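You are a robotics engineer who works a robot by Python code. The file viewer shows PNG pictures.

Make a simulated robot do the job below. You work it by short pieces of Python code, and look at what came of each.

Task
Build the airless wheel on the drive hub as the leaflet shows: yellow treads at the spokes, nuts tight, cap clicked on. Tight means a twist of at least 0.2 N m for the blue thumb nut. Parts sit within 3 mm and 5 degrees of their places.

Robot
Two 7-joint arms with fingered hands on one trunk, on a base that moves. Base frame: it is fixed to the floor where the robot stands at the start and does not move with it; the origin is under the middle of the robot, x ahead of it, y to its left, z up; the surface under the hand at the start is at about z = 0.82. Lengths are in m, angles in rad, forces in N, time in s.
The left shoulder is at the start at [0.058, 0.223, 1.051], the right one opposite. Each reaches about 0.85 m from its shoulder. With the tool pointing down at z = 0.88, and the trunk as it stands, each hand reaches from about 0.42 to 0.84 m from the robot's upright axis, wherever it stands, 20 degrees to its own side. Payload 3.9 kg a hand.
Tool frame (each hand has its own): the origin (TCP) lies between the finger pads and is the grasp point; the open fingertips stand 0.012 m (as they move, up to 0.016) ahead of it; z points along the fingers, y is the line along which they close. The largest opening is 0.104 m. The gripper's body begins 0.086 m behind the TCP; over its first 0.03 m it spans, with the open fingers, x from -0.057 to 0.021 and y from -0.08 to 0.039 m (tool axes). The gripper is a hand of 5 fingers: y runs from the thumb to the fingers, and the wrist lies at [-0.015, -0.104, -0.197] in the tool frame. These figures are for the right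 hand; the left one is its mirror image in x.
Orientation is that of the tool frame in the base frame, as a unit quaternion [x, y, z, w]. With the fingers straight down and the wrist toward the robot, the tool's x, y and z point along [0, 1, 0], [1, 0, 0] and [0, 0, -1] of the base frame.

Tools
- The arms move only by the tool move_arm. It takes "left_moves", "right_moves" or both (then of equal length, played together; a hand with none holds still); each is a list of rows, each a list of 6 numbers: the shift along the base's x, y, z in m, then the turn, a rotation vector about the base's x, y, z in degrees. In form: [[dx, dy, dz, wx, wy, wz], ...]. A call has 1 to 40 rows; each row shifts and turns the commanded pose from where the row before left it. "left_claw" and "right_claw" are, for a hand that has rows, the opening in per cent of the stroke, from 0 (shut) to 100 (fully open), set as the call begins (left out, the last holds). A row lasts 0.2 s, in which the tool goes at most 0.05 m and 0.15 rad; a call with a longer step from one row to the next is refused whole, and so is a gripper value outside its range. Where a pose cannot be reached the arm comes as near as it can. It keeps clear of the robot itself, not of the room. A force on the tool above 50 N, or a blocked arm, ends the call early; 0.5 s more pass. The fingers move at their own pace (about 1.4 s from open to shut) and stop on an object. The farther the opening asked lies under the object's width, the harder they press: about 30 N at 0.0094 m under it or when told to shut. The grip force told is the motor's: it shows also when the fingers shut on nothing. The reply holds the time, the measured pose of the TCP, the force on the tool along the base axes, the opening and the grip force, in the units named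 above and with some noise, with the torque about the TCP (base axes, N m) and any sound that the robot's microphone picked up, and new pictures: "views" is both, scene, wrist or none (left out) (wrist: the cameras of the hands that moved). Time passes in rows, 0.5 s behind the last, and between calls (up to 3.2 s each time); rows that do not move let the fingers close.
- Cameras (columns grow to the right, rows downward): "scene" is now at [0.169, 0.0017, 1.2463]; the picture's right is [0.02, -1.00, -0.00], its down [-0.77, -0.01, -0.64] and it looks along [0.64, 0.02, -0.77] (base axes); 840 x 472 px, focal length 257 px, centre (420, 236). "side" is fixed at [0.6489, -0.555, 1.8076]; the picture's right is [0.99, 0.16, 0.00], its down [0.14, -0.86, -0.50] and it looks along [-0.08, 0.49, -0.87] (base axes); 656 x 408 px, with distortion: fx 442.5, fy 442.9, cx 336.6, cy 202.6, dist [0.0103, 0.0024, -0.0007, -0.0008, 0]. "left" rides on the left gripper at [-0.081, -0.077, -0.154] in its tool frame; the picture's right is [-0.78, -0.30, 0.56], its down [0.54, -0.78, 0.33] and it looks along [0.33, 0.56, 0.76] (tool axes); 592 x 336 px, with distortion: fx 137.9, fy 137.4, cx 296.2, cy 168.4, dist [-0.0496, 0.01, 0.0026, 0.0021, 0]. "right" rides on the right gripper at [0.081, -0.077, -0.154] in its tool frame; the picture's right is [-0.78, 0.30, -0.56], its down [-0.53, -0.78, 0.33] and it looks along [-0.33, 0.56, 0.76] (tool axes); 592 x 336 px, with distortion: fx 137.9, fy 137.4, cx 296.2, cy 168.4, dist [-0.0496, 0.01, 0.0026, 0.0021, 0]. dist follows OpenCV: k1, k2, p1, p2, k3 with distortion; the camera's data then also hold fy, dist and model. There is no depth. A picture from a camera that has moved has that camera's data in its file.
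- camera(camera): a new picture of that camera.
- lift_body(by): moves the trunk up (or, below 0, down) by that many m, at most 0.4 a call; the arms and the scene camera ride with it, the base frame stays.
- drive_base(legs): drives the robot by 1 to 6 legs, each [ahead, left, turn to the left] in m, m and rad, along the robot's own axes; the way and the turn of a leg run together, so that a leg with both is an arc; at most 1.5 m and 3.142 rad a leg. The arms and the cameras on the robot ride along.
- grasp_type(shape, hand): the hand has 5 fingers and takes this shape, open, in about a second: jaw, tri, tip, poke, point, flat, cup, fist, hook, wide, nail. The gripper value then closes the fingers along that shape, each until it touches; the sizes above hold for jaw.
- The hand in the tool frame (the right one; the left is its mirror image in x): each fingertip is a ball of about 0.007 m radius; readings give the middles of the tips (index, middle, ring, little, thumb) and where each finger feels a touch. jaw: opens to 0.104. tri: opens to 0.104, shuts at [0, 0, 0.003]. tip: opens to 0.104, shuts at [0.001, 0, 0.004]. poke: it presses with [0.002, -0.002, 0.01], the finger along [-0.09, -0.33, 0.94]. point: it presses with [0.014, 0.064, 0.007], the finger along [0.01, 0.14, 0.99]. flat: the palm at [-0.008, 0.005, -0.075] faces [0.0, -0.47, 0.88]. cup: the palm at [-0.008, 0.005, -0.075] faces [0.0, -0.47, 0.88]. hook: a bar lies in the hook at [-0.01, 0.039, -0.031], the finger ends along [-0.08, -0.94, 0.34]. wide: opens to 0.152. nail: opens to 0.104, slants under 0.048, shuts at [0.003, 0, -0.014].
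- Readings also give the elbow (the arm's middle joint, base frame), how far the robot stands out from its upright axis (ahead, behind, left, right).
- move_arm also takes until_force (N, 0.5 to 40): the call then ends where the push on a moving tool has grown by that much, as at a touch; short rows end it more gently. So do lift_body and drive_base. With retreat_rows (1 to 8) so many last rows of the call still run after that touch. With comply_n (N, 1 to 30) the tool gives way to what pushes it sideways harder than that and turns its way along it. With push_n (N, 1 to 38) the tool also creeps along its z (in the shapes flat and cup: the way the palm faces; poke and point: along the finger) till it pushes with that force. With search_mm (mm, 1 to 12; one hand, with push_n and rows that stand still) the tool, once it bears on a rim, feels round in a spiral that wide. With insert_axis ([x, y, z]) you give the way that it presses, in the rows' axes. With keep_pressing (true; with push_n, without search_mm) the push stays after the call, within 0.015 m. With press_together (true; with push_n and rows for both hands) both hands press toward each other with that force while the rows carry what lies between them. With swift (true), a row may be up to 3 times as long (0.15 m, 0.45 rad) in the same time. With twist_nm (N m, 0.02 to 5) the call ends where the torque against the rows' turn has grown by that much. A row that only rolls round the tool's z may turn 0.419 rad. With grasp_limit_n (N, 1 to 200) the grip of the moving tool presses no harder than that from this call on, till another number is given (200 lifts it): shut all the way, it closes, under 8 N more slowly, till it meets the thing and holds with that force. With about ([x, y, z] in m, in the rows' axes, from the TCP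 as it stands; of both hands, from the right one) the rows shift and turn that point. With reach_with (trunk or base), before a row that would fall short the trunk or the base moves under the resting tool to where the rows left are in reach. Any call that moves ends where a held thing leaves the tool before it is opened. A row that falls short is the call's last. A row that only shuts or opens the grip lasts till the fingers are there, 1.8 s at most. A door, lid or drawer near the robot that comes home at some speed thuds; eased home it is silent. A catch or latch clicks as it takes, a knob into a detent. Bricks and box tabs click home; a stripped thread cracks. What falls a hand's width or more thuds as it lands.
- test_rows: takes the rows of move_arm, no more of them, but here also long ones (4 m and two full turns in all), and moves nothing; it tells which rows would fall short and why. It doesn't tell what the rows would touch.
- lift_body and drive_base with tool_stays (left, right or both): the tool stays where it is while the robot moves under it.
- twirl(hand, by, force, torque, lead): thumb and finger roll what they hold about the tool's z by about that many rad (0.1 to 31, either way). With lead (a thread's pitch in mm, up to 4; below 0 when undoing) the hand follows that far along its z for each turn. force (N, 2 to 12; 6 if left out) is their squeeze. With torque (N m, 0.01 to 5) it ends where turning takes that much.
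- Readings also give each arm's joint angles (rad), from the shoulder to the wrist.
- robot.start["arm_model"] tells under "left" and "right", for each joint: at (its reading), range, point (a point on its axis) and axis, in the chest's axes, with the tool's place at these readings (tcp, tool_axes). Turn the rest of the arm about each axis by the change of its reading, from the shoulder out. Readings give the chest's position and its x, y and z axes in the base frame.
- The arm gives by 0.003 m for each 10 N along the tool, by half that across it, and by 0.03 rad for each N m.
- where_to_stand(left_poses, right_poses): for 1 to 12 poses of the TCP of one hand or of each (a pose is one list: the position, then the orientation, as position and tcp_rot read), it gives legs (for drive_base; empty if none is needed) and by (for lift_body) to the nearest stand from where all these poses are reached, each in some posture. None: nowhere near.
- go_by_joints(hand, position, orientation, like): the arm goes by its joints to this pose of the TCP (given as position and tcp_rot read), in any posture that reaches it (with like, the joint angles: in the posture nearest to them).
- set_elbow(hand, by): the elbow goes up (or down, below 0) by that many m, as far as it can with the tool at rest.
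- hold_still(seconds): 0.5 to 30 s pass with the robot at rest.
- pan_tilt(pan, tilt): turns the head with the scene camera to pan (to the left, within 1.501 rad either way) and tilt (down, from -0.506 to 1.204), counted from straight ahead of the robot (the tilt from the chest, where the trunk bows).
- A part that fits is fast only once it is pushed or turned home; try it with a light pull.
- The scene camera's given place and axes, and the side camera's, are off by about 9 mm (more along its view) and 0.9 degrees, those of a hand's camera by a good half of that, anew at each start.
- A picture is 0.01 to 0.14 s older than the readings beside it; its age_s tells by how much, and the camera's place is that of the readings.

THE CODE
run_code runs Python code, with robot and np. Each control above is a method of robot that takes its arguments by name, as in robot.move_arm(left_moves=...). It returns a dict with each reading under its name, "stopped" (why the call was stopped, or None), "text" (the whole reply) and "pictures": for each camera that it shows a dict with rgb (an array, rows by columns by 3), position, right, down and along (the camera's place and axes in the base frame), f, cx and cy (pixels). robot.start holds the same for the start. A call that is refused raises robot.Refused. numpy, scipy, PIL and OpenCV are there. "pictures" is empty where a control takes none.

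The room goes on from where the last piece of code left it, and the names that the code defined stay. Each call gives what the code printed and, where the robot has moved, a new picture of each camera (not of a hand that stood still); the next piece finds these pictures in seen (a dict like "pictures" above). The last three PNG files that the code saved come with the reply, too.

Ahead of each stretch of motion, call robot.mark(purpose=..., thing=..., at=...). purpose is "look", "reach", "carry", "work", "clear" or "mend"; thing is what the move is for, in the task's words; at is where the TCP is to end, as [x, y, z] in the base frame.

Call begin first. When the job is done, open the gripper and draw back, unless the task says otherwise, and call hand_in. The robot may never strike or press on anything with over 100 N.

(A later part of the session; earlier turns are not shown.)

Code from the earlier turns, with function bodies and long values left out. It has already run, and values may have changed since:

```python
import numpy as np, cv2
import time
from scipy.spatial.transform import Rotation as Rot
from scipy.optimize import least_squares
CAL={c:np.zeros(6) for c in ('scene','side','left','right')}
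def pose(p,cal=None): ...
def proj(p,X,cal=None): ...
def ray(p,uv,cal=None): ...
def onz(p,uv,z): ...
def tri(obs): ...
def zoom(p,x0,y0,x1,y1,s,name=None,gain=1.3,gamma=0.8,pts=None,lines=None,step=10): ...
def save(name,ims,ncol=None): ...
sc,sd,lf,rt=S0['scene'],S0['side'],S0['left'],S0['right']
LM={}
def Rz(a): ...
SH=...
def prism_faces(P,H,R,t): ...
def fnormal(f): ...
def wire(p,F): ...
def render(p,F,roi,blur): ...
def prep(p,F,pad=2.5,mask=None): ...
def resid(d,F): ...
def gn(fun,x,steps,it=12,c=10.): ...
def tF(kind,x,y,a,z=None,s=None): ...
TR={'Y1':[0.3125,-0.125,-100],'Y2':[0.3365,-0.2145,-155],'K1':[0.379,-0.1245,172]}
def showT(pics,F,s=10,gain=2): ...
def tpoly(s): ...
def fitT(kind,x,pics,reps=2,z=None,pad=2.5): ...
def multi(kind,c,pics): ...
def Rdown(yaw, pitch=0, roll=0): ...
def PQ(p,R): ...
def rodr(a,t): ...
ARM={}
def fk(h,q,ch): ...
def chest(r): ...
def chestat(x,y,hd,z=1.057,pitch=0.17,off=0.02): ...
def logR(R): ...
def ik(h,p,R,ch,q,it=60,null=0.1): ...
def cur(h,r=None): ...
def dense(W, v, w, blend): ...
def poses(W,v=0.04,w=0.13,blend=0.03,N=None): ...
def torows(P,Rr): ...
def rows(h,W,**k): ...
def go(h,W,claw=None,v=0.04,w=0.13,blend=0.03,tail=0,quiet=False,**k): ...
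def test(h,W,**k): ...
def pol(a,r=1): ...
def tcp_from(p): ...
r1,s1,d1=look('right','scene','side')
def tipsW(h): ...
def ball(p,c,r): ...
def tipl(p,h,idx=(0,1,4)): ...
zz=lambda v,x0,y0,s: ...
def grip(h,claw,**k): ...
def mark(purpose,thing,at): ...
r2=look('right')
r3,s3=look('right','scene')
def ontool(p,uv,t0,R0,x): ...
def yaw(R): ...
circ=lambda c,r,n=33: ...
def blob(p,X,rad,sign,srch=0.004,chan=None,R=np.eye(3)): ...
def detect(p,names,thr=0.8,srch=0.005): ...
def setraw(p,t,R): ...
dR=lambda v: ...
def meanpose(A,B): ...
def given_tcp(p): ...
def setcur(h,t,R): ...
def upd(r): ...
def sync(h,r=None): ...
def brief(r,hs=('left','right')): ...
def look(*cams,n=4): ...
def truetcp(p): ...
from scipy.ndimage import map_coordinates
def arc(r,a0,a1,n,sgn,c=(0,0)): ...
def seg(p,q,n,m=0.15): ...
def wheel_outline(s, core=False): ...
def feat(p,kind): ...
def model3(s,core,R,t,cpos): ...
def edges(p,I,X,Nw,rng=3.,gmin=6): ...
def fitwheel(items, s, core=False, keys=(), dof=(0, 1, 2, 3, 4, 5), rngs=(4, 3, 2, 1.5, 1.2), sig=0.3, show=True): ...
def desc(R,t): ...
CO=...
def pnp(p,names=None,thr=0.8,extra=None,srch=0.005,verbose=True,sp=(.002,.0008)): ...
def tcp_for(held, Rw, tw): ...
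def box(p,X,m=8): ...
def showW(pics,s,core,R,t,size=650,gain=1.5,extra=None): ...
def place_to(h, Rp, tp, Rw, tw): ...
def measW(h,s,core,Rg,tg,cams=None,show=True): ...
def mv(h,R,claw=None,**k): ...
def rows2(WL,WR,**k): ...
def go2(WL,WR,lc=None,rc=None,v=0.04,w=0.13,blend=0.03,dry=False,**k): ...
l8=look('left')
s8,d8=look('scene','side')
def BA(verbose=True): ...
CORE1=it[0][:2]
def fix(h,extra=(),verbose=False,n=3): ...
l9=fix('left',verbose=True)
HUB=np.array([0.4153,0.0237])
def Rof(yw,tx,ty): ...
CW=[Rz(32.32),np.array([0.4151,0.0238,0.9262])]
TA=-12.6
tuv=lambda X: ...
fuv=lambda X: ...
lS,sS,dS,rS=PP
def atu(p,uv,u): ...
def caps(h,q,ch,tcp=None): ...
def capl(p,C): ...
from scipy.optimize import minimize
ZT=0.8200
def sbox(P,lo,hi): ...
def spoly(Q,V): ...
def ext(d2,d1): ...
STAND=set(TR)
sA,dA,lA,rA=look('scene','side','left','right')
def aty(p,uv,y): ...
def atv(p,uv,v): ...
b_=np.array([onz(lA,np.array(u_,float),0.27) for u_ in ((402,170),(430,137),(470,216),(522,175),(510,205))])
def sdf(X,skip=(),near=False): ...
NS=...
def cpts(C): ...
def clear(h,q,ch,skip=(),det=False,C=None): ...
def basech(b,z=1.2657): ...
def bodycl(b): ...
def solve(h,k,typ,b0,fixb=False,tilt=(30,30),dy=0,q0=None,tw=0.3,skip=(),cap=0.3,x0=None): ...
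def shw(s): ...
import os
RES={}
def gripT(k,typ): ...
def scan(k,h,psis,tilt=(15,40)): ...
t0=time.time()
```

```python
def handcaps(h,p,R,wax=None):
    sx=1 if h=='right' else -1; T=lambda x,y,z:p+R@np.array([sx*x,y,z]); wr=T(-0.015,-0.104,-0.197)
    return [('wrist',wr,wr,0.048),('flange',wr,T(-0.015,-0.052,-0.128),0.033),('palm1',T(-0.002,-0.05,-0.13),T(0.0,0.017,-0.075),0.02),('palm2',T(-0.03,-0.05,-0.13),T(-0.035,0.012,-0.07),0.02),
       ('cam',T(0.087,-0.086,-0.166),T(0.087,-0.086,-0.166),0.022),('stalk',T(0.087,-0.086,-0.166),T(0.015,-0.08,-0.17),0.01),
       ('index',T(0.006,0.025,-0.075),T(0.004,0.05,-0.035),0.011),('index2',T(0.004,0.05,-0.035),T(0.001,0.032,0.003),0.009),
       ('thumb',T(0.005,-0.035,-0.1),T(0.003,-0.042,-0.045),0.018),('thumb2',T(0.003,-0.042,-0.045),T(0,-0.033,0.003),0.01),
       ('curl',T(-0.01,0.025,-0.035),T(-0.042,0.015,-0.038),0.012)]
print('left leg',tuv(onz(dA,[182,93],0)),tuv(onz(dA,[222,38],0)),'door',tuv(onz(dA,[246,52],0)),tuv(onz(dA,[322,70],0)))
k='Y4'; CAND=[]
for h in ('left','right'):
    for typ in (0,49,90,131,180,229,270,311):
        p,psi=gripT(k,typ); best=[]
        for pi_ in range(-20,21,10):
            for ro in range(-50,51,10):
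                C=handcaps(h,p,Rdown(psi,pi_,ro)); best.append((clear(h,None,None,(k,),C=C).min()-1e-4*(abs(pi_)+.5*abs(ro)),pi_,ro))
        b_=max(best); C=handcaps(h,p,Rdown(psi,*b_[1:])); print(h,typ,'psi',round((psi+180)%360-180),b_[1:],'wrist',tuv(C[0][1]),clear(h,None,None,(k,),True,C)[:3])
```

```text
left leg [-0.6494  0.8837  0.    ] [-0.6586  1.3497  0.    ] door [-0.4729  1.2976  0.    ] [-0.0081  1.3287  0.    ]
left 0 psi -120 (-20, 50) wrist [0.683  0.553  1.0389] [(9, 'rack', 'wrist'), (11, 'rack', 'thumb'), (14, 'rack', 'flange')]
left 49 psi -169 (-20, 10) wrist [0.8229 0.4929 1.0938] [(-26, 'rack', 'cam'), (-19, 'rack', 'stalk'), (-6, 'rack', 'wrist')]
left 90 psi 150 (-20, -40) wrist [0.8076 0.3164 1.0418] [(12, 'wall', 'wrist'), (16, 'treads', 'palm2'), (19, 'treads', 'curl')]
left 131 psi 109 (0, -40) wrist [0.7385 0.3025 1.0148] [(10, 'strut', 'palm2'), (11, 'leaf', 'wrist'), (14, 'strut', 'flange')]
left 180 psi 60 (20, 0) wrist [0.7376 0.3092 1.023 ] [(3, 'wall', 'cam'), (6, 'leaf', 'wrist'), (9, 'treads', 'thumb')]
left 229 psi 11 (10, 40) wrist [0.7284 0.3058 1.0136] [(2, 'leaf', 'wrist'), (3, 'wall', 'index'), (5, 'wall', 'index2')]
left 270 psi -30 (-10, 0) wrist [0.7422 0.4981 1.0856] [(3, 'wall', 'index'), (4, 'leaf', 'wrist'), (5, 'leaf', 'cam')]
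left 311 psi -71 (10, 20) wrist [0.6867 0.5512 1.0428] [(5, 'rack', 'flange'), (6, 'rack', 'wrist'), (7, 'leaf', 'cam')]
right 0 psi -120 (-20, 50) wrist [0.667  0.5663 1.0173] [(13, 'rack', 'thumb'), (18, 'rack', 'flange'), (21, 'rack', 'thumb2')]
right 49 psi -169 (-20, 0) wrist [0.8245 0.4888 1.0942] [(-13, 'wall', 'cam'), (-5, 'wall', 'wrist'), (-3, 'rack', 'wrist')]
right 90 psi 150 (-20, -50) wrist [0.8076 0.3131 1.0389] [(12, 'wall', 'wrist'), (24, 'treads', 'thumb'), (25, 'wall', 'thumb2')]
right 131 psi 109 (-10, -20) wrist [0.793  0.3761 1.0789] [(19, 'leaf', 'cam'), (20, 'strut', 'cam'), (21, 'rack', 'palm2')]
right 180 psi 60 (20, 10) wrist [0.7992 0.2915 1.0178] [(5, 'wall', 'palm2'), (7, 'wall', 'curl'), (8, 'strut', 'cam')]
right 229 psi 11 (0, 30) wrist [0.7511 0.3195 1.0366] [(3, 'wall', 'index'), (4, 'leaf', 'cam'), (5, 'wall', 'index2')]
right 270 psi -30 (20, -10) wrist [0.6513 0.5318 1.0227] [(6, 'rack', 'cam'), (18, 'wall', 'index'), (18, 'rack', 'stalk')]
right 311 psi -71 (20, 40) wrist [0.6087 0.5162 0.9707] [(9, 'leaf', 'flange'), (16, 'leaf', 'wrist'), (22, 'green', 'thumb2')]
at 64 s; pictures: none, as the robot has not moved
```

```python
def solve2(h,k,typ,b0,pr=(0,0),fixb=False,tilt=(20,70),dy=0,tw=(0.3,0.05),skip=(),cap=0.3,seeds=None,hmax=1.7):
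    p,psi=gripT(k,typ); A=ARM[h]; ch0=basech(b0); skip=(k,)+tuple(skip)
    seeds=seeds or ([1.6,1.0,-1.8,1.0,2.0,-0.8,-1.5],[1.2,0.7,-1.2,1.0,0.8,-0.5,0.5],[1.0,0.6,-1.0,1.0,-0.5,0.5,1.5])
    sol=[ik(h,p,Rdown(psi,*pr),ch0,s_,it=30) for s_ in seeds]; sol.sort(key=lambda s:s[1]*10-s[2]*0.1-min(0.02,clear(h,s[0],ch0,skip).min())); q=sol[0][0]
    B=lambda x:b0 if fixb else x[7:10]*[1,1,57.3]
    RR_=lambda x:Rdown(psi+x[13]*57.3,x[10]*57.3,x[11]*57.3)
    def eq(x):
        pp,RR,_,_=fk(h,x[:7],basech(B(x))); return np.r_[(pp-p)*5,logR(RR@RR_(x).T)]
    def call(x): return clear(h,x[:7],basech(B(x)),skip)
    x=np.r_[q,b0[0],b0[1],b0[2]/57.3,pr[0]/57.3,pr[1]/57.3,0,0]
    bd=[(l+0.2,u_-0.2) for l,u_ in zip(A['lo'],A['hi'])]; bd[3]=(0.5,2.3)
    bd+=[(-0.1,0.3),(-0.2,0.7),(-hmax,hmax),(-tilt[0]/57.3,tilt[0]/57.3),(-tilt[1]/57.3,tilt[1]/57.3),(-1,cap),(-dy/57.3,dy/57.3)]
    cost=lambda x:-x[12]+tw[0]*(x[10]**2+2*x[13]**2)+tw[1]*x[11]**2+0.02*x[9]**2
    act=call(x)<0.15
    ine=lambda x:np.r_[((call(x)-x[12]*0.1)*10)[act],[] if fixb else (bodycl(B(x))-0.03)*10]
    o=minimize(cost,x,bounds=bd,constraints=[dict(type='eq',fun=eq),dict(type='ineq',fun=ine)],method='SLSQP',options=dict(maxiter=50,eps=1e-5,ftol=1e-4))
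    x=o.x; cl=clear(h,x[:7],basech(B(x)),skip,True)
    return dict(ok=bool(np.abs(eq(x)).max()<3e-3),x=x,q=x[:7].round(2),base=np.array(B(x)).round(3),pitch=round(x[10]*57.3),roll=round(x[11]*57.3),psi=round((psi+x[13]*57.3+180)%360-180),cl=cl[:4],score=-o.fun,R=RR_(x),p=p)
t0=time.time()
print(shw(solve2('left','Y4',0,[0.1,0.17,0],(-15,55),dy=10)))
print(shw(solve2('left','Y4',0,[0.15,0.17,0],(-15,55),dy=0)))
print(shw(solve2('left','Y4',311,[0.1,0.2,0],(10,50),dy=5)))
print(shw(solve2('right','Y4',131,[0.12,0.22,70],(-10,-20),dy=5,skip=('Y3',))))
print(shw(solve2('right','Y4',270,[0.05,0.5,20],(20,-10),dy=10)))
for k in ('K7','K6','K5'):
    for h in ('left','right'):
        for typ in (0,90,180,270):
            ps=(gripT(k,typ)[1]-TA+180)%360-180
            if (h=='left' and -165<ps<-75) or (h=='right' and 60<ps<165):
                print(k,h,typ,shw(solve2(h,k,typ,[0.2,0.1,-10] if h=='left' else [0.18,0.1,30],(-5,15 if h=='left' else -15),dy=5,skip=('Y3','Y4'),tw=(0.3,0.1))))
print(time.time()-t0)
```

```text
{'ok': True, 'q': array([ 1.6 ,  1.59, -2.36,  1.36, -0.52,  0.16,  0.83]), 'base': array([  0.049,   0.298, -50.121]), 'pitch': -18, 'roll': 43, 'psi': -110, 'cl': [(18, 'leaf', 'wrist'), (18, 'rack', 'wrist'), (18, 'rack', 'thumb'), (20, 'treads', 'index')]}
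{'ok': True, 'q': array([ 1.02,  0.72, -1.18,  0.72, -1.08,  0.91,  0.44]), 'base': array([ 0.161,  0.101, -0.795]), 'pitch': -20, 'roll': 47, 'psi': -120, 'cl': [(12, 'rack', 'thumb'), (12, 'rack', 'wrist'), (12, 'rack', 'flange'), (20, 'rack', 'thumb2')]}
{'ok': True, 'q': array([ 1.15,  0.67, -1.64,  1.  , -0.54,  0.29,  1.27]), 'base': array([0.163, 0.202, 2.557]), 'pitch': 14, 'roll': 29, 'psi': -76, 'cl': [(14, 'leaf', 'cam'), (14, 'rack', 'flange'), (20, 'rack', 'palm2'), (21, 'green', 'thumb2')]}
{'ok': False, 'q': array([ 0.35,  1.68, -1.26,  1.33, -0.  ,  0.45,  0.88]), 'base': array([ 0.114,  0.235, 84.923]), 'pitch': -4, 'roll': -21, 'psi': 108, 'cl': [(25, 'leaf', 'fore'), (25, 'green', 'index2'), (26, 'rack', 'curl'), (26, 'wall', 'wrist')]}
{'ok': True, 'q': array([ 1.04,  0.17, -1.12,  0.58, -0.01, -0.75,  1.14]), 'base': array([0.071, 0.69 , 0.488]), 'pitch': 20, 'roll': -10, 'psi': -26, 'cl': [(18, 'wall', 'index'), (18, 'rack', 'cam'), (18, 'leaf', 'wrist'), (18, 'leaf', 'flange')]}
K7 left 90 {'ok': True, 'q': array([ 1.67,  0.72, -2.37,  1.35, -0.82,  0.68,  1.19]), 'base': array([  0.225,   0.178, -20.768]), 'pitch': -20, 'roll': 16, 'psi': -146, 'cl': [(24, 'leaf', 'fore'), (24, 'wall', 'wrist'), (24, 'leaf', 'cam'), (26, 'table', 'index2')]}
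K7 right 180 {'ok': True, 'q': array([ 1.63,  0.73, -2.37,  1.19,  2.43, -0.56, -1.73]), 'base': array([ 0.172,  0.107, 45.507]), 'pitch': -17, 'roll': -20, 'psi': 120, 'cl': [(24, 'leaf', 'fore'), (24, 'wall', 'wrist'), (24, 'strut', 'cam'), (27, 'leaf', 'cam')]}
K6 left 0 {'ok': True, 'q': array([ 1.41,  0.87, -2.04,  1.21,  2.66, -0.61, -1.46]), 'base': array([  0.206,   0.184, -29.448]), 'pitch': 7, 'roll': 0, 'psi': -103, 'cl': [(8, 'leaf', 'fore'), (8, 'wall', 'wrist'), (8, 'treads', 'index2'), (10, 'leaf', 'cam')]}
K6 right 180 {'ok': True, 'q': array([ 1.24,  0.53, -1.63,  0.99,  2.08, -0.83, -1.22]), 'base': array([ 0.214,  0.134, 18.275]), 'pitch': 1, 'roll': -4, 'psi': 83, 'cl': [(6, 'treads', 'thumb2'), (6, 'wall', 'wrist'), (6, 'leaf', 'cam'), (6, 'leaf', 'fore')]}
K5 left 270 {'ok': True, 'q': array([ 1.54,  0.29, -2.33,  0.89, -0.46,  0.85,  1.22]), 'base': array([ 0.218,  0.042, -8.147]), 'pitch': -11, 'roll': 12, 'psi': -131, 'cl': [(15, 'wall', 'wrist'), (15, 'treads', 'thumb2'), (15, 'leaf', 'fore'), (15, 'leaf', 'cam')]}
K5 right 0 {'ok': True, 'q': array([ 1.12,  0.54, -1.28,  0.59, -1.06,  1.34,  0.  ]), 'base': array([ 0.167,  0.2  , 13.873]), 'pitch': -20, 'roll': -45, 'psi': 149, 'cl': [(22, 'wall', 'wrist'), (22, 'strut', 'index'), (24, 'strut', 'index2'), (24, 'wall', 'thumb2')]}
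K5 right 90 {'ok': True, 'q': array([ 1.3 ,  0.53, -1.85,  1.47,  0.67, -0.5 ,  0.53]), 'base': array([ 0.238,  0.057, 11.863]), 'pitch': 6, 'roll': -17, 'psi': 51, 'cl': [(-12, 'leaf', 'cam'), (-11, 'leaf', 'stalk'), (-11, 'leaf', 'wrist'), (-2, 'leaf', 'flange')]}
33.73137545585632
at 64 s; pictures: none, as the robot has not moved
```

```python
STATIC=['sFL','sFR','sNL','sNR','nA','nB','nC','nD','p2C','p2FL','p2FR','p2NL','p2NR']
def loc(p,core=True,verbose=False,sp=(.003,.002),sig=0.45):
    # refine a picture's pose on the blob landmarks and on the seated core's outline
    p.pop('Rfix',None); p.pop('tfix',None); x=np.zeros(6); I=feat(p,'lum'); X,Nw,_=model3(CO,True,*CW,np.zeros(3))
    rr=np.linalg.norm(X[:,:2]-CW[1][:2],axis=1); keep=(rr>0.014)&(np.abs(rr-0.045)>0.0045)
    if callable(core): keep&=core(X)
    X,Nw=X[keep],Nw[keep]
    if p['cam']=='side': sp=(1e-4,1e-4)
    for rng,sr in ((4,0.006),(2.5,0.003),(1.3,0.002)):
        d=detect(p,STATIC,0.82,sr); Xb=np.array([LM[k] for k in d]).reshape(-1,3); U=np.array(list(d.values())).reshape(-1,2)
        if core is not False: u,n,ok=edges(p,I,X,Nw,rng,gmin=12)
        def f(x):
            c_=CAL[p['cam']]+x; r=[((proj(p,Xb,c_)-U)/0.25).ravel(),x/np.repeat(sp,3)]
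            if core is not False: r.append(np.sum((proj(p,X[ok],c_)-u[ok])*n[ok],1)/sig)
            return np.concatenate(r)
        o=least_squares(f,x,loss='cauchy',f_scale=max(0.8,rng/1.5),x_scale=1e-3); x=o.x; p['Rfix'],p['tfix']=pose(p,CAL[p['cam']]+x)
    p['det']=d
    if verbose: print('loc',p['cam'],list(d),'edges',0 if core is False else ok.sum(),'med %.2f'%np.median(np.abs(o.fun)),(x*1000).round(1))
    return p
def fix(h,verbose=True,n=3,**k):
    p=look(h,n=n); loc(p,verbose=verbose,**k); setcur(h,*truetcp(p)); return p
for p in (lS,sS,dS,rS): pnp(p,verbose=False)
CO,it=fitwheel([[*CW,(lS,sS,dS,rS)],[*CORE1,(s8,d8,l8,l9)]],CO,True,keys=('R','Ri','sw','f','sd','sn','se'),dof=(0,1,2,5)); print(desc(*it[0][:2])); CW=it[0][:2]
for p in (sA,dA,lA,rA): loc(p,verbose=True)
mark('reach','yellow tread',[0.313,-0.132,0.875])
r=upd(robot.grasp_type(shape='tip',hand='right')); print(r['right_fingertips'])
fix('right')
p,psi=gripT('Y1',270); psi=(psi+180)%360-180; print(p,psi)
W=[(np.r_[p[:2],0.935],Rdown(psi)),(np.r_[p[:2],0.897],Rdown(psi))]
tt=test('right',W)
if 'every row' in tt['text']:
    r=go('right',W,claw=52,blend=0.02); print(r['right_fingertips'])
    ph=fix('right'); print(cur('right')[0])
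    zoom(ph,200,120,360,280,7,'a.png',lines=tipl(ph,'right',(0,4))+wire(ph,tF('Y',*TR['Y1'])),gain=1.6)
```

```text
edges 2441 med px 0.12 {'R': np.float64(85.09), 'Ri': np.float64(67.71), 'sw': np.float64(8.27), 'f': np.float64(23.67), 'sd': np.float64(10.2), 'sn': np.float64(7.04), 'se': np.float64(11.29)}
[0.415  0.0238 0.9264] yaw 32.32 tilt [0. 0.]
loc scene ['nA', 'nB', 'nC', 'nD', 'p2C', 'p2FR'] edges 267 med 0.25 [-0.1  0.3 -0.4 -0.1 -0.2 -0.2]
loc side ['sFR', 'nA', 'nB', 'nC', 'nD', 'p2C', 'p2FL', 'p2FR', 'p2NL', 'p2NR'] edges 268 med 0.25 [ 0.1 -0.   0.  -0.  -0.1 -0. ]
loc left ['nA', 'nB', 'nD'] edges 224 med 0.33 [-0.9  1.   0.9 -1.6  1.3 -1.8]
loc right ['nC', 'nD'] edges 242 med 0.26 [ 0.2 -0.2  0.2  1.3 -0.9  0.2]
[[-0.0008, 0.058, 0.0031], [-0.0093, -0.004, -0.043], [-0.025, -0.0065, -0.0558], [-0.037, -0.0084, -0.0619], [0.0002, -0.0593, 0.0021]]
loc right ['nC', 'nD'] edges 249 med 0.28 [-0.  -0.4  0.4 -0.3  0.3  0.7]
[ 0.3125 -0.1322  0.8735] -9.98124390407122
every row is in reach
right fingertips at the last pose, as now bent (base frame): [[0.369, -0.143, 0.895], [0.305, -0.141, 0.941], [0.301, -0.156, 0.953], [0.298, -0.168, 0.96], [0.254, -0.123, 0.896]]
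t 66.7 stopped: None
  right [ 0.3119 -0.1317  0.8984] (raw-) [-0.5 -0.7  0.5] yaw -10.0 z [ 0. -0. -1.] F [0.5, 0.1, -0.4] M [0.02, -0.02, -0.02] w 0.0531 g 0.1 
    q [1.258, 0.682, -2.007, 2.367, 0.347, -1.627, 2.049] elb [0.2616, -0.4144, 1.1812]
    err mm [-0.6172  0.4634  1.4033] deg [-0.   -0.03 -0.02] rows 7
[[-0.0007, 0.0338, 0.0044], [-0.0087, -0.0042, -0.0466], [-0.025, -0.0065, -0.0558], [-0.0366, -0.0085, -0.0621], [0.0008, -0.0348, 0.003]]
loc right ['nC', 'nD'] edges 218 med 0.25 [-0.3  1.5  0.4 -0.4 -0.   0. ]
[ 0.3118 -0.1317  0.8983]
at 67 s; pictures: scene, right, side, a.png
```

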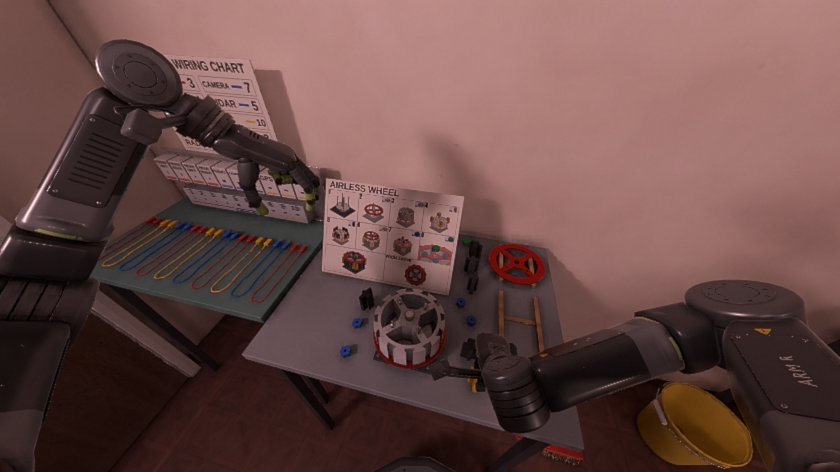

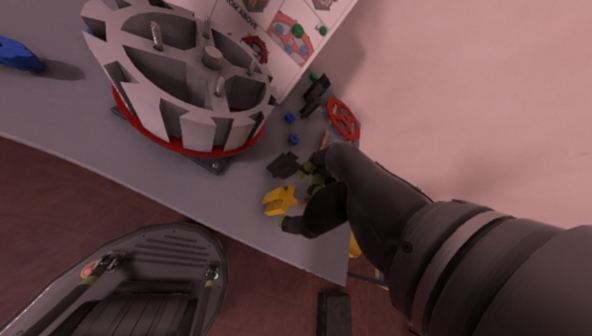

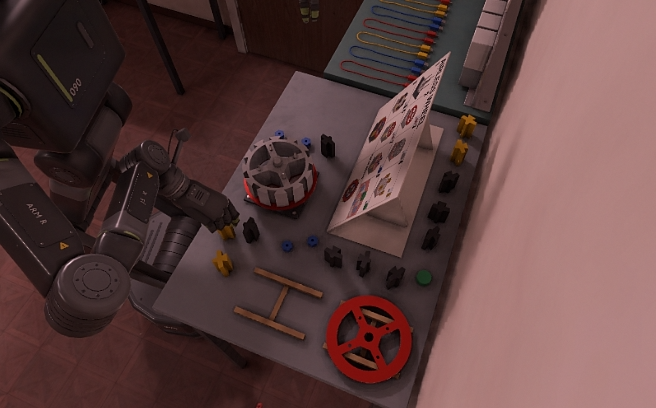

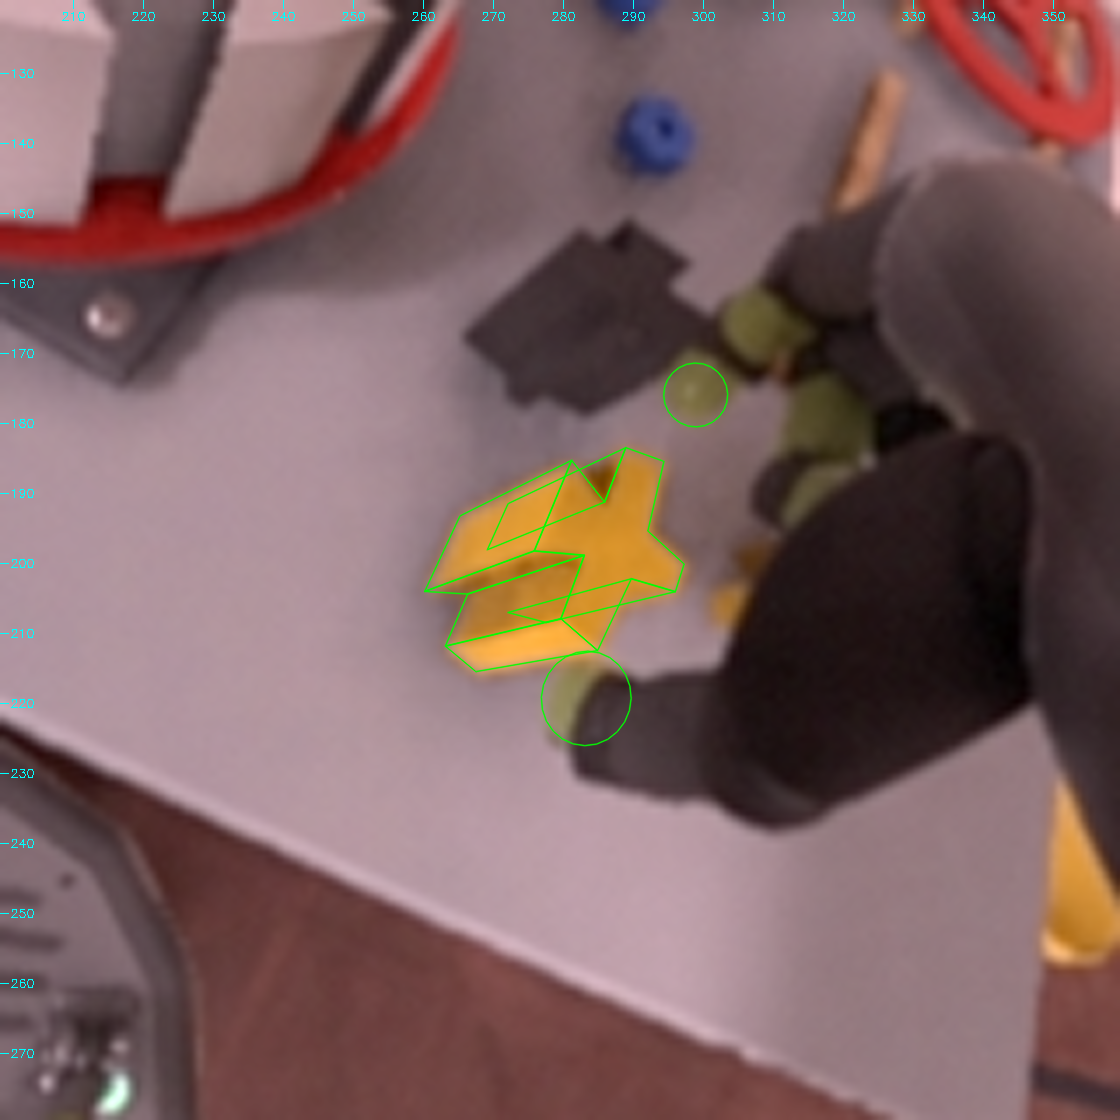

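```python
x,e=fitT('Y',TR['Y1'],(ph,)); print(x,e,TR['Y1']); TR['Y1']=list(x); PY1=ph
p,psi=gripT('Y1',270); p[2]=0.8745
r=go('right',[(np.r_[p[:2],0.888],Rdown(psi)),(p,Rdown(psi))],v=0.011,blend=0.004,until_force=3)
if not r['stopped']:
    r=grip('right',0,grasp_limit_n=8)
    pg=fix('right'); print(cur('right')[0])
    if r['right_gripper_width']>0.03:
        mark('carry','yellow tread',[0.492,0.072,0.93])
        t,R=cur('right'); r=go('right',[(t+[0,0,0.075],R)],v=0.02); print(r['right_fingertips'])
        pl=fix('right'); sl,dl=look('scene','side'); loc(sl); loc(dl); dz=cur('right')[0]-t
        F=tF('Y',TR['Y1'][0]+dz[0],TR['Y1'][1]+dz[1],TR['Y1'][2],ZT+dz[2])
        save('a.png',showT((pg,),tF('Y',*TR['Y1']),14,1.6)+showT((pl,sl,dl),F,14,1.6),2)
```

```text
[  0.3129  -0.1278 -99.8607] 5.56113384007851 [np.float64(0.31333996082411714), np.float64(-0.12728389143377886), np.float64(-99.98124390407123)]
t 68.2 stopped: None
  right [ 0.3123 -0.1332  0.8735] (raw-) [-1.2 -0.2  0.9] yaw -10.0 z [ 0. -0. -1.] F [-0.2, 0.2, -0.7] M [-0.01, -0.02, 0.02] w 0.0531 g 0.1 
    q [1.208, 0.675, -2.03, 2.309, 0.286, -1.587, 2.053] elb [0.2583, -0.4141, 1.1653]
    err mm [ 0.1974 -0.4188 -1.0072] deg [-0.01 -0.   -0.11] rows 5
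t 69.7 stopped: None
  right [ 0.3123 -0.1334  0.8737] (raw-) [-1.1 -0.2  0.9] yaw -10.0 z [ 0. -0. -1.] F [0.1, -0.5, 0.2] M [0.03, 0.01, 0.0] w 0.0376 g 8.2 
    q [1.208, 0.677, -2.03, 2.309, 0.286, -1.587, 2.053] elb [0.2583, -0.4141, 1.1653]
  * right_mean force [-0.04, 0.02, 0.12]
  * right_touch [[-0.0011, 0.0207, 0.0044], None, None, None, [-0.0009, -0.0215, 0.003]]
    tips [[-0.0007, 0.0258, 0.004], [-0.009, -0.0039, -0.0513], [-0.0251, -0.0075, -0.0605], [-0.0365, -0.0066, -0.0665], [-0.0001, -0.0275, 0.0032]]
loc right ['sNR', 'nC', 'nD', 'p2C'] edges 173 med 0.24 [ 1.8  0.4  0.3 -0.7 -0.7  0.2]
[ 0.3133 -0.1326  0.8735]
t 71.4 stopped: None
  right [ 0.3132 -0.1316  0.9493] (raw-) [-0.7 -0.4  0.9] yaw -9.6 z [-0.001 -0.002 -1.   ] F [-0.2, 0.4, -0.2] M [0.03, -0.03, 0.04] w 0.0371 g 8.1 
    q [1.356, 0.707, -1.916, 2.464, 0.499, -1.686, 2.009] elb [0.2635, -0.4197, 1.205]
  * right_touch [[-0.0007, 0.0212, 0.0037], None, None, None, [-0.0004, -0.0213, 0.0028]]
    err mm [-0.0722  1.0523  0.8253] deg [-0.09  0.15  0.42] rows 6
[[-0.0007, 0.0258, 0.004], [-0.0094, -0.002, -0.0581], [-0.0255, -0.0043, -0.0652], [-0.0367, -0.0055, -0.0702], [-0.0001, -0.0275, 0.0032]]
loc right ['nB', 'nC', 'nD', 'p2C'] edges 246 med 0.20 [-0.2  0.5 -0.7 -0.5 -0.2 -0.4]
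at 71 s; pictures: scene, right, side, a.png
```

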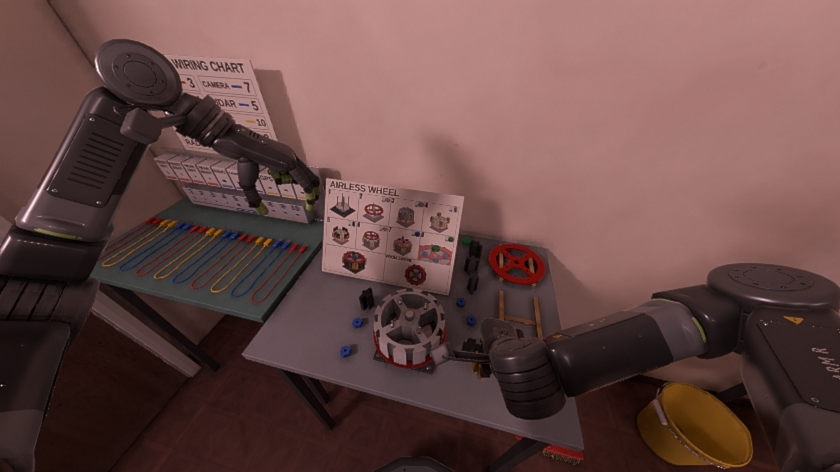

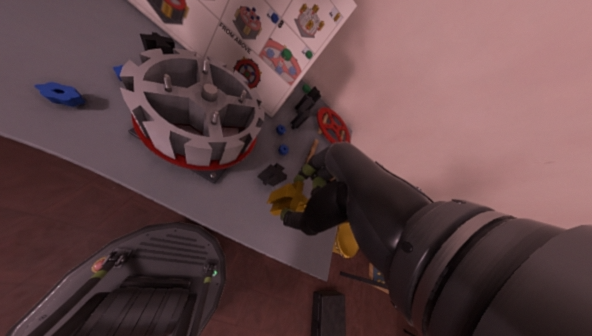

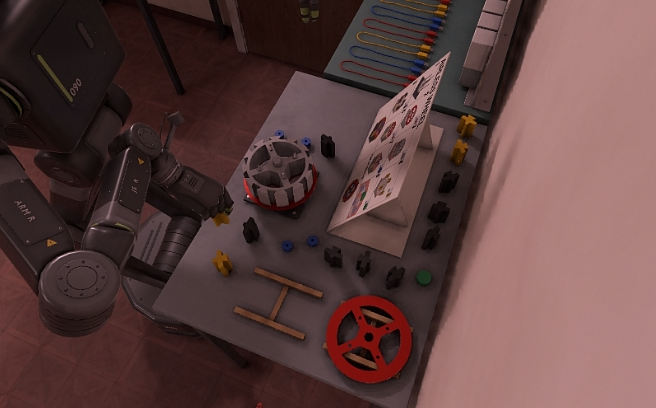

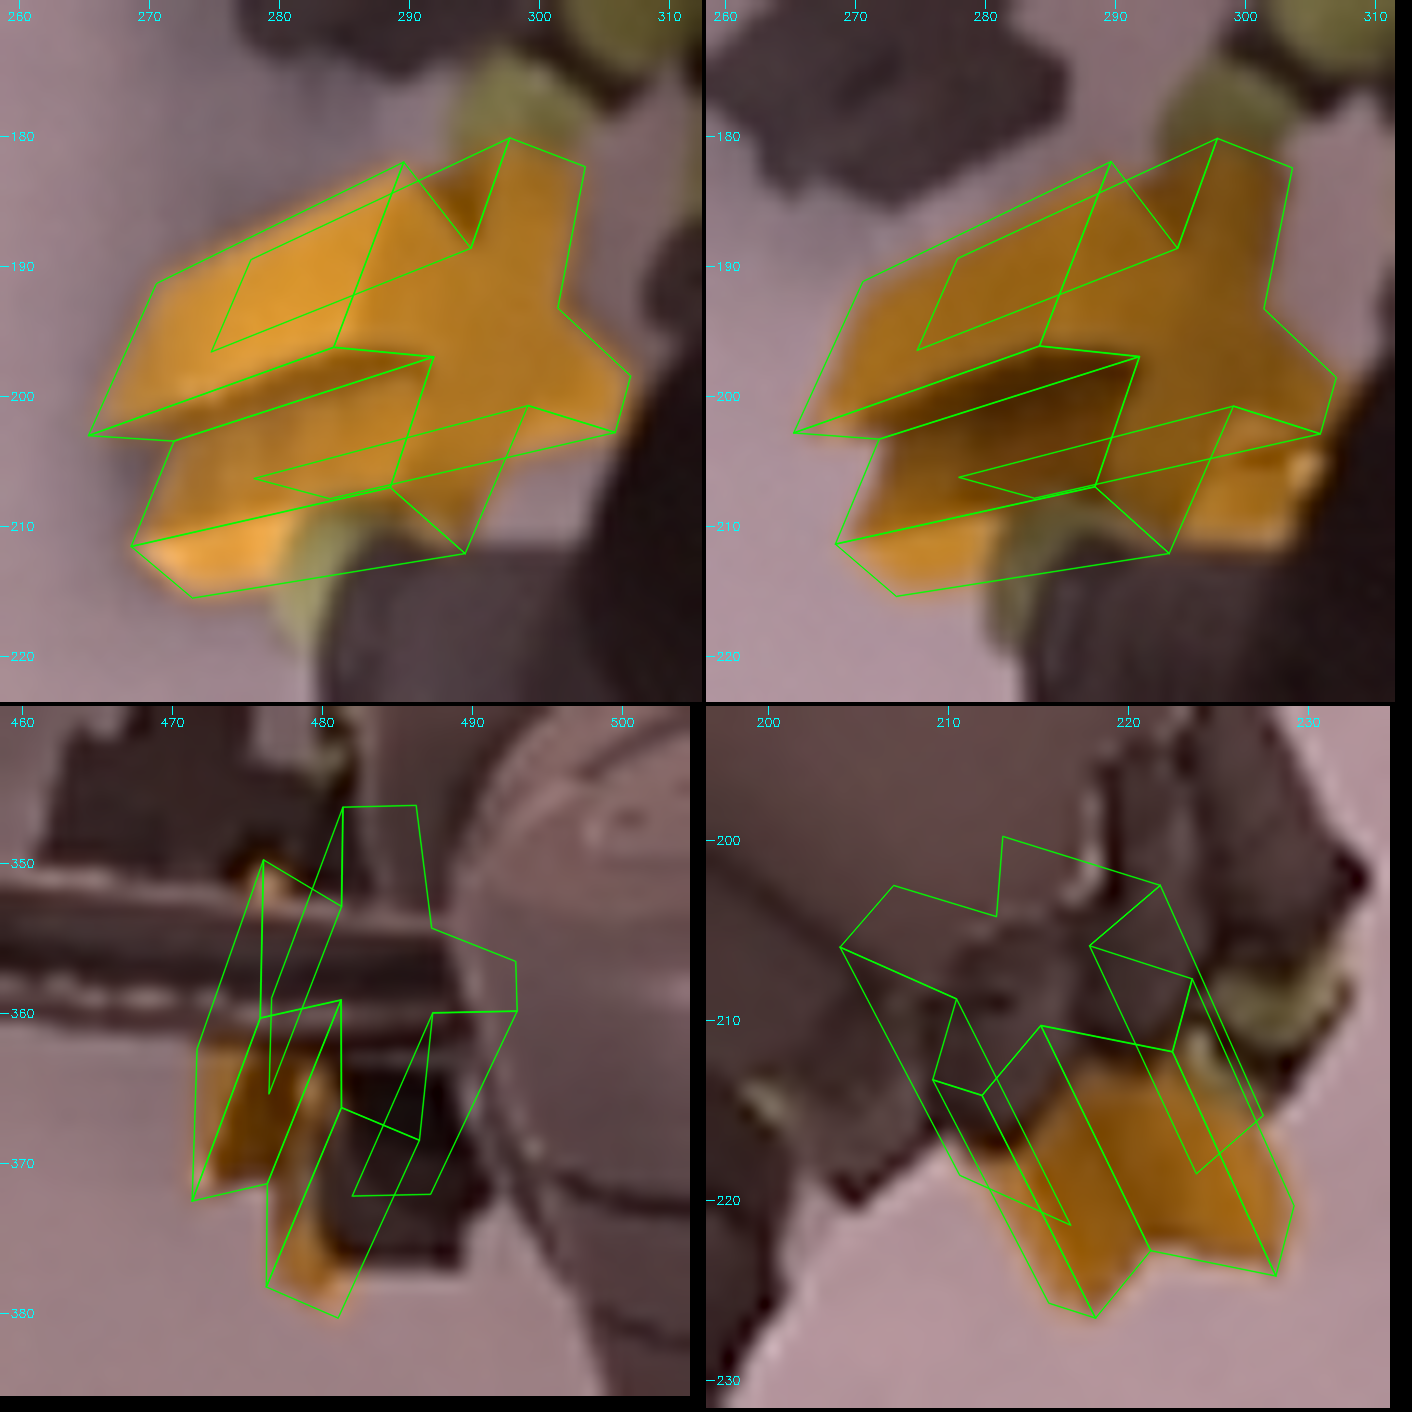

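```python
def fingercaps(h,t,R,tips):
    sx=1 if h=='right' else -1; T=lambda x,y,z:t+R@np.array([sx*x,y,z]); I,Th=np.array(tips[0]),np.array(tips[4]); Tt=lambda v:t+R@v
    C=[(Tt(I),Tt(I+[0,0.014,-0.013]),0.0085),(Tt(I+[0,0.014,-0.013]),T(0.004,0.048,-0.04),0.011),(T(0.004,0.048,-0.04),T(0.006,0.025,-0.08),0.012),
       (Tt(Th),Tt(Th+[0,-0.016,-0.018]),0.0095),(Tt(Th+[0,-0.016,-0.018]),T(0.004,Th[1]*0.6-0.03,-0.05),0.012),(T(0.004,Th[1]*0.6-0.03,-0.055),T(0.005,-0.035,-0.1),0.018),
       (T(-0.01,0.025,-0.033),T(-0.042,0.015,-0.036),0.013),(T(-0.009,0.0,-0.04),T(-0.038,-0.003,-0.045),0.014)]
    return C+[c_[1:] for c_ in handcaps(h,t,R) if c_[0] in('wrist','flange','palm1','palm2','cam','stalk')]
def occl(p,X,OC):
    c_=pose(p)[1]; D=X-c_; L=np.linalg.norm(D,axis=1); D=D/L[:,None]; out=np.zeros(len(X),bool)
    for a_,b_,r_ in OC:
        if min(np.linalg.norm(a_-c_),np.linalg.norm(b_-c_))<0.04: continue
        for s_ in np.linspace(0,1,max(2,int(np.linalg.norm(b_-a_)/r_*2)+1)):
            q=a_+s_*(b_-a_)-c_; tt=D@q; d=np.linalg.norm(q-tt[:,None]*D,axis=1); out|=(d<r_)&(tt>0)&(tt<L+0.002)
    return out
def tsamples(s,nv=8):
    P=tpoly(s); n=len(P); H=s['H']/1000; X=[];Tn=[];FA=[]
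    for i in range(n):
        a_,b_=P[i],P[(i+1)%n]; k=NE[i]
        for f_ in (np.arange(k)+1)/(k+1):
            for z,fc in ((H,n),(0,n+1)): X.append(np.r_[a_+f_*(b_-a_),z]); Tn.append(np.r_[b_-a_,0]); FA.append((i,fc))
        for f_ in np.linspace(0.08,0.92,nv): X.append(np.r_[a_,f_*H]); Tn.append([0,0,1.]); FA.append(((i-1)%n,i))
    Tn=np.array(Tn); return np.array(X),Tn/np.linalg.norm(Tn,axis=1,keepdims=True),np.array(FA)
_P=tpoly(SH['Y']); NE=[max(1,int(np.linalg.norm(_P[(i+1)%12]-_P[i])/0.004)) for i in range(12)]
def inpoly(Q,P):
    a_=P[None]; b_=np.roll(P,-1,0)[None]; x=Q[:,0,None];y=Q[:,1,None]
    return (((a_[...,1]>y)!=(b_[...,1]>y))&(x<(b_[...,0]-a_[...,0])*(y-a_[...,1])/(b_[...,1]-a_[...,1]+1e-15)+a_[...,0])).sum(1)%2==1
def tvisible(s,R,t,c_):
    X,Tn,FA=tsamples(s); P=tpoly(s); H=s['H']/1000; cl=R.T@(c_-t); F=prism_faces(P,H,np.eye(3),np.zeros(3))
    fr=np.array([fnormal(f)@(cl-f[0])/np.linalg.norm(cl-f[0]) for f in F]); vis=(fr[FA]>0).any(1); sil=(fr[FA]<0.0).any(1)
    D=cl-X; D/=np.linalg.norm(D,axis=1,keepdims=True)
    for d in np.arange(0.001,0.07,0.0015):
        Q=X+d*D; vis&=~(inpoly(Q[:,:2],P)&(Q[:,2]>0)&(Q[:,2]<H))
    return vis,sil
def tmeasure(p,s,R,t,OC,rng):
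    X,Tn,FA=tsamples(s); vis,sil=tvisible(s,R,t,pose(p)[1]); Xw=X@R.T+t; vis&=~occl(p,Xw,OC)
    u=proj(p,Xw); tt=proj(p,Xw+1e-4*Tn@R.T)-u; n=np.c_[tt[:,1],-tt[:,0]]; n/=np.linalg.norm(n,axis=1,keepdims=True)+1e-12
    ss=np.arange(-rng-.5,rng+.51,0.25); S_=u[:,None]+ss[None,:,None]*n[:,None]
    if 'spl' not in p:
        from scipy.ndimage import spline_filter
        p['spl']=[spline_filter(p['rgb'][...,c_].astype(np.float64)) for c_ in range(3)]
    V=np.stack([map_coordinates(I,[S_[...,1],S_[...,0]],order=3,mode='nearest',prefilter=False) for I in p['spl']],-1)
    G=np.linalg.norm(V[:,:-4]-V[:,4:],axis=-1); sm=ss[2:-2]; i=np.arange(len(G))
    pk=np.zeros_like(G,bool); pk[:,1:-1]=(G[:,1:-1]>G[:,:-2])&(G[:,1:-1]>=G[:,2:])
    sc_=np.where(pk,np.minimum(G,40)*np.exp(-.5*(sm/(0.7*rng))**2),0); j=sc_.argmax(1); ok=vis&(sc_[i,j]>0)&(G[i,j]>5); j=np.clip(j,1,G.shape[1]-2)
    d=.5*(G[i,j-1]-G[i,j+1])/np.minimum(G[i,j-1]-2*G[i,j]+G[i,j+1],-1e-6); off=sm[j]+0.25*np.clip(d,-1,1)
    H_,W_=p['rgb'].shape[:2]; ok&=(u[:,0]>3)&(u[:,0]<W_-4)&(u[:,1]>3)&(u[:,1]<H_-4)
    # edges crowded by a parallel neighbour are less sure
    w=np.minimum(G[i,j]/20,1)*np.where(sil,1,0.7)
    iv=np.where(vis)[0]; du=u[iv][None]-u[:,None]; dn=np.abs(np.sum(du*n[:,None],-1)); dt=np.abs(du[...,0]*n[:,None,1]-du[...,1]*n[:,None,0])
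    other=(FA[iv][None]!=FA[:,None]).any(-1); w*=np.where((other&(dn<1.6)&(dt<1.3)&(np.abs(n@n[iv].T)>0.85)).any(1),0.3,1)
    return u+off[:,None]*n,n,ok,w
def tfit(kind,R,t,pics,OC=(),prior=(.001,.001,.0007,.05,.05,.05),about=(0.005,0,0.051),rngs=(2.5,1.8,1.2,1.2),sig=0.3,verbose=True):
    s=SH[kind]; X=tsamples(s)[0]; x=np.zeros(6); c0=R@np.array(about)+t; pr=np.array(prior)
    def un(x): D=Rot.from_rotvec(x[3:]).as_matrix(); return D@R,c0+x[:3]+D@(t-c0)
    for rng in rngs:
        M=[tmeasure(p,s,*un(x),OC,rng) for p in pics]
        def f(x):
            R2,t2=un(x); Xw=X@R2.T+t2
            r=np.concatenate([(np.sum((proj(p,Xw[ok])-u[ok])*n[ok],1)*w[ok]/sig) for p,(u,n,ok,w) in zip(pics,M)]); fs=max(0.8,rng/1.5)
            return np.r_[np.sign(r)*fs*np.sqrt(np.log1p((r/fs)**2))*0.6,x/pr]
        o=least_squares(f,x,x_scale=[1e-3]*3+[.02]*3); x=o.x
    R2,t2=un(x)
    if verbose: print('tfit',[p['cam']+str(m[2].sum()) for p,m in zip(pics,M)],'med %.2f'%np.median(np.abs(o.fun[:-6])),desc(R2,t2),'d',(x[:3]*1000).round(1),np.degrees(x[3:]).round(1))
    return R2,t2
def tshow(pics,kind,R,t,OC=(),size=420,gain=1.8,core=False):
    out=[]; s=SH[kind]; X=tsamples(s,16)[0] if False else tsamples(s)[0]; Xw=X@R.T+t
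    for p in pics:
        vis=tvisible(s,R,t,pose(p)[1])[0]&~occl(p,Xw,OC); u=proj(p,Xw); c_=(u.max(0)+u.min(0))/2; hh=np.ptp(u,axis=0).max()/2+(14 if core else 6)
        pts=u[vis]
        out.append(zoom(p,c_[0]-hh,c_[1]-hh,c_[0]+hh,c_[1]+hh,max(2,int(size/2/hh)),gain=gain,pts=pts))
    return out
def OCof(h,p): return fingercaps(h,*truetcp(p),p['tips'])
def shapefit(kind,items,keys):
    s=dict(SH[kind]); P_=[np.array(TR[k],float) for k,_ in items]
    for rng in (1.5,1.2):
        M=[[tmeasure(p,s,Rz(P[2]),np.r_[P[:2],ZT],OCof(p['cam'],p) if 'tips' in p else (),rng) for p in pics] for P,(k,pics) in zip(P_,items)]
        def un(x): s2=dict(s); s2.update({k:s[k]+v for k,v in zip(keys,x)}); return s2,[P+x[len(keys)+3*i:len(keys)+3*i+3]*[1e-3,1e-3,1] for i,P in enumerate(P_)]
        def f(x):
            s2,PP_=un(x); X=tsamples(s2)[0]; r=[]
            for P,(k,pics),Mi in zip(PP_,items,M):
                Xw=X@Rz(P[2]).T+np.r_[P[:2],ZT]
                r+=[np.sum((proj(p,Xw[ok])-u[ok])*n[ok],1)*w[ok]/0.3 for p,(u,n,ok,w) in zip(pics,Mi)]
            return np.concatenate(r+[x[:len(keys)]/1.0])
        o=least_squares(f,np.zeros(len(keys)+3*len(items)),loss='cauchy',diff_step=None); s,P_=un(o.x)
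    print(kind,{k:round(float(s[k]),2) for k in keys},len(o.fun),np.median(np.abs(o.fun)),P_); return s
keys=['w','t','d','n','e','h','b','c','H','w2','k','k2']
SH['Y']=shapefit('Y',[('Y1',(sc,sd,PY1,rA,rS)),('Y2',(sc,sd,rA,rS))],keys)
SH['K']=shapefit('K',[('K1',(sc,sd,PY1,rA,pl)),('K2',(sd,r1,r2,r3)),('K8',(sd,l8,l9,sc))],keys)
OC=OCof('right',pl); T0=(Rz(TR['Y1'][2]),np.r_[TR['Y1'][:2],ZT])
def carry(P0,pa,pb):
    (ta,Ra),(tb,Rb)=truetcp(pa),truetcp(pb); D=Rb@Ra.T; return D@P0[0],tb+D@(P0[1]-ta)
tfit('Y',*T0,(PY1,),OCof('right',PY1)); Tg=tfit('Y',*T0,(pg,),OCof('right',pg))
T1=carry(T0,pg,pl)
for pics in ((pl,),(pl,sl,dl)): Tl=tfit('Y',*T1,pics,OC)
save('a.png',tshow((pl,sl,dl),'Y',*Tl,OC,600),2)
```

```text
Y {'w': 20.27, 't': 12.25, 'd': 10.54, 'n': 6.25, 'e': 10.45, 'h': 10.93, 'b': 6.33, 'c': 3.0, 'H': 60.92, 'w2': 22.46, 'k': -0.09, 'k2': 2.14} 730 0.3721918749470602 [array([   0.3129,   -0.1271, -100.0556]), array([   0.3367,   -0.217 , -155.7485])]
K {'w': 20.2, 't': 11.52, 'd': 10.92, 'n': 6.4, 'e': 10.08, 'h': 5.95, 'b': 5.42, 'c': 3.72, 'H': 60.74, 'w2': 22.19, 'k': 0.1, 'k2': 1.92} 1028 0.3384102644548883 [array([  0.3783,  -0.1277, 170.8206]), array([  0.5849,  -0.1602, 250.6   ]), array([ 0.5133,  0.1469, 54.9832])]
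tfit ['right83'] med 0.19 [ 0.3132 -0.128   0.8198] yaw -99.92 tilt [-0.18  0.4 ] d [ 0.1  0.2 -0.2] [-0.4 -0.2 -0.1]
tfit ['right79'] med 0.25 [ 0.3132 -0.1281  0.8199] yaw -99.55 tilt [-0.52  0.35] d [-0.2  0.1 -0.1] [-0.4 -0.5  0.3]
tfit ['right73'] med 0.17 [ 0.3127 -0.1276  0.8957] yaw -99.55 tilt [-0.17  1.24] d [-0.1 -0.2 -0.2] [-1.1 -0.3 -0.1]
tfit ['right73', 'scene14', 'side24'] med 0.23 [ 0.3128 -0.1272  0.8961] yaw -99.20 tilt [-0.39  1.12] d [-0.2  0.1  0.2] [-1.  -0.6  0.2]
at 71 s; pictures: a.png
```

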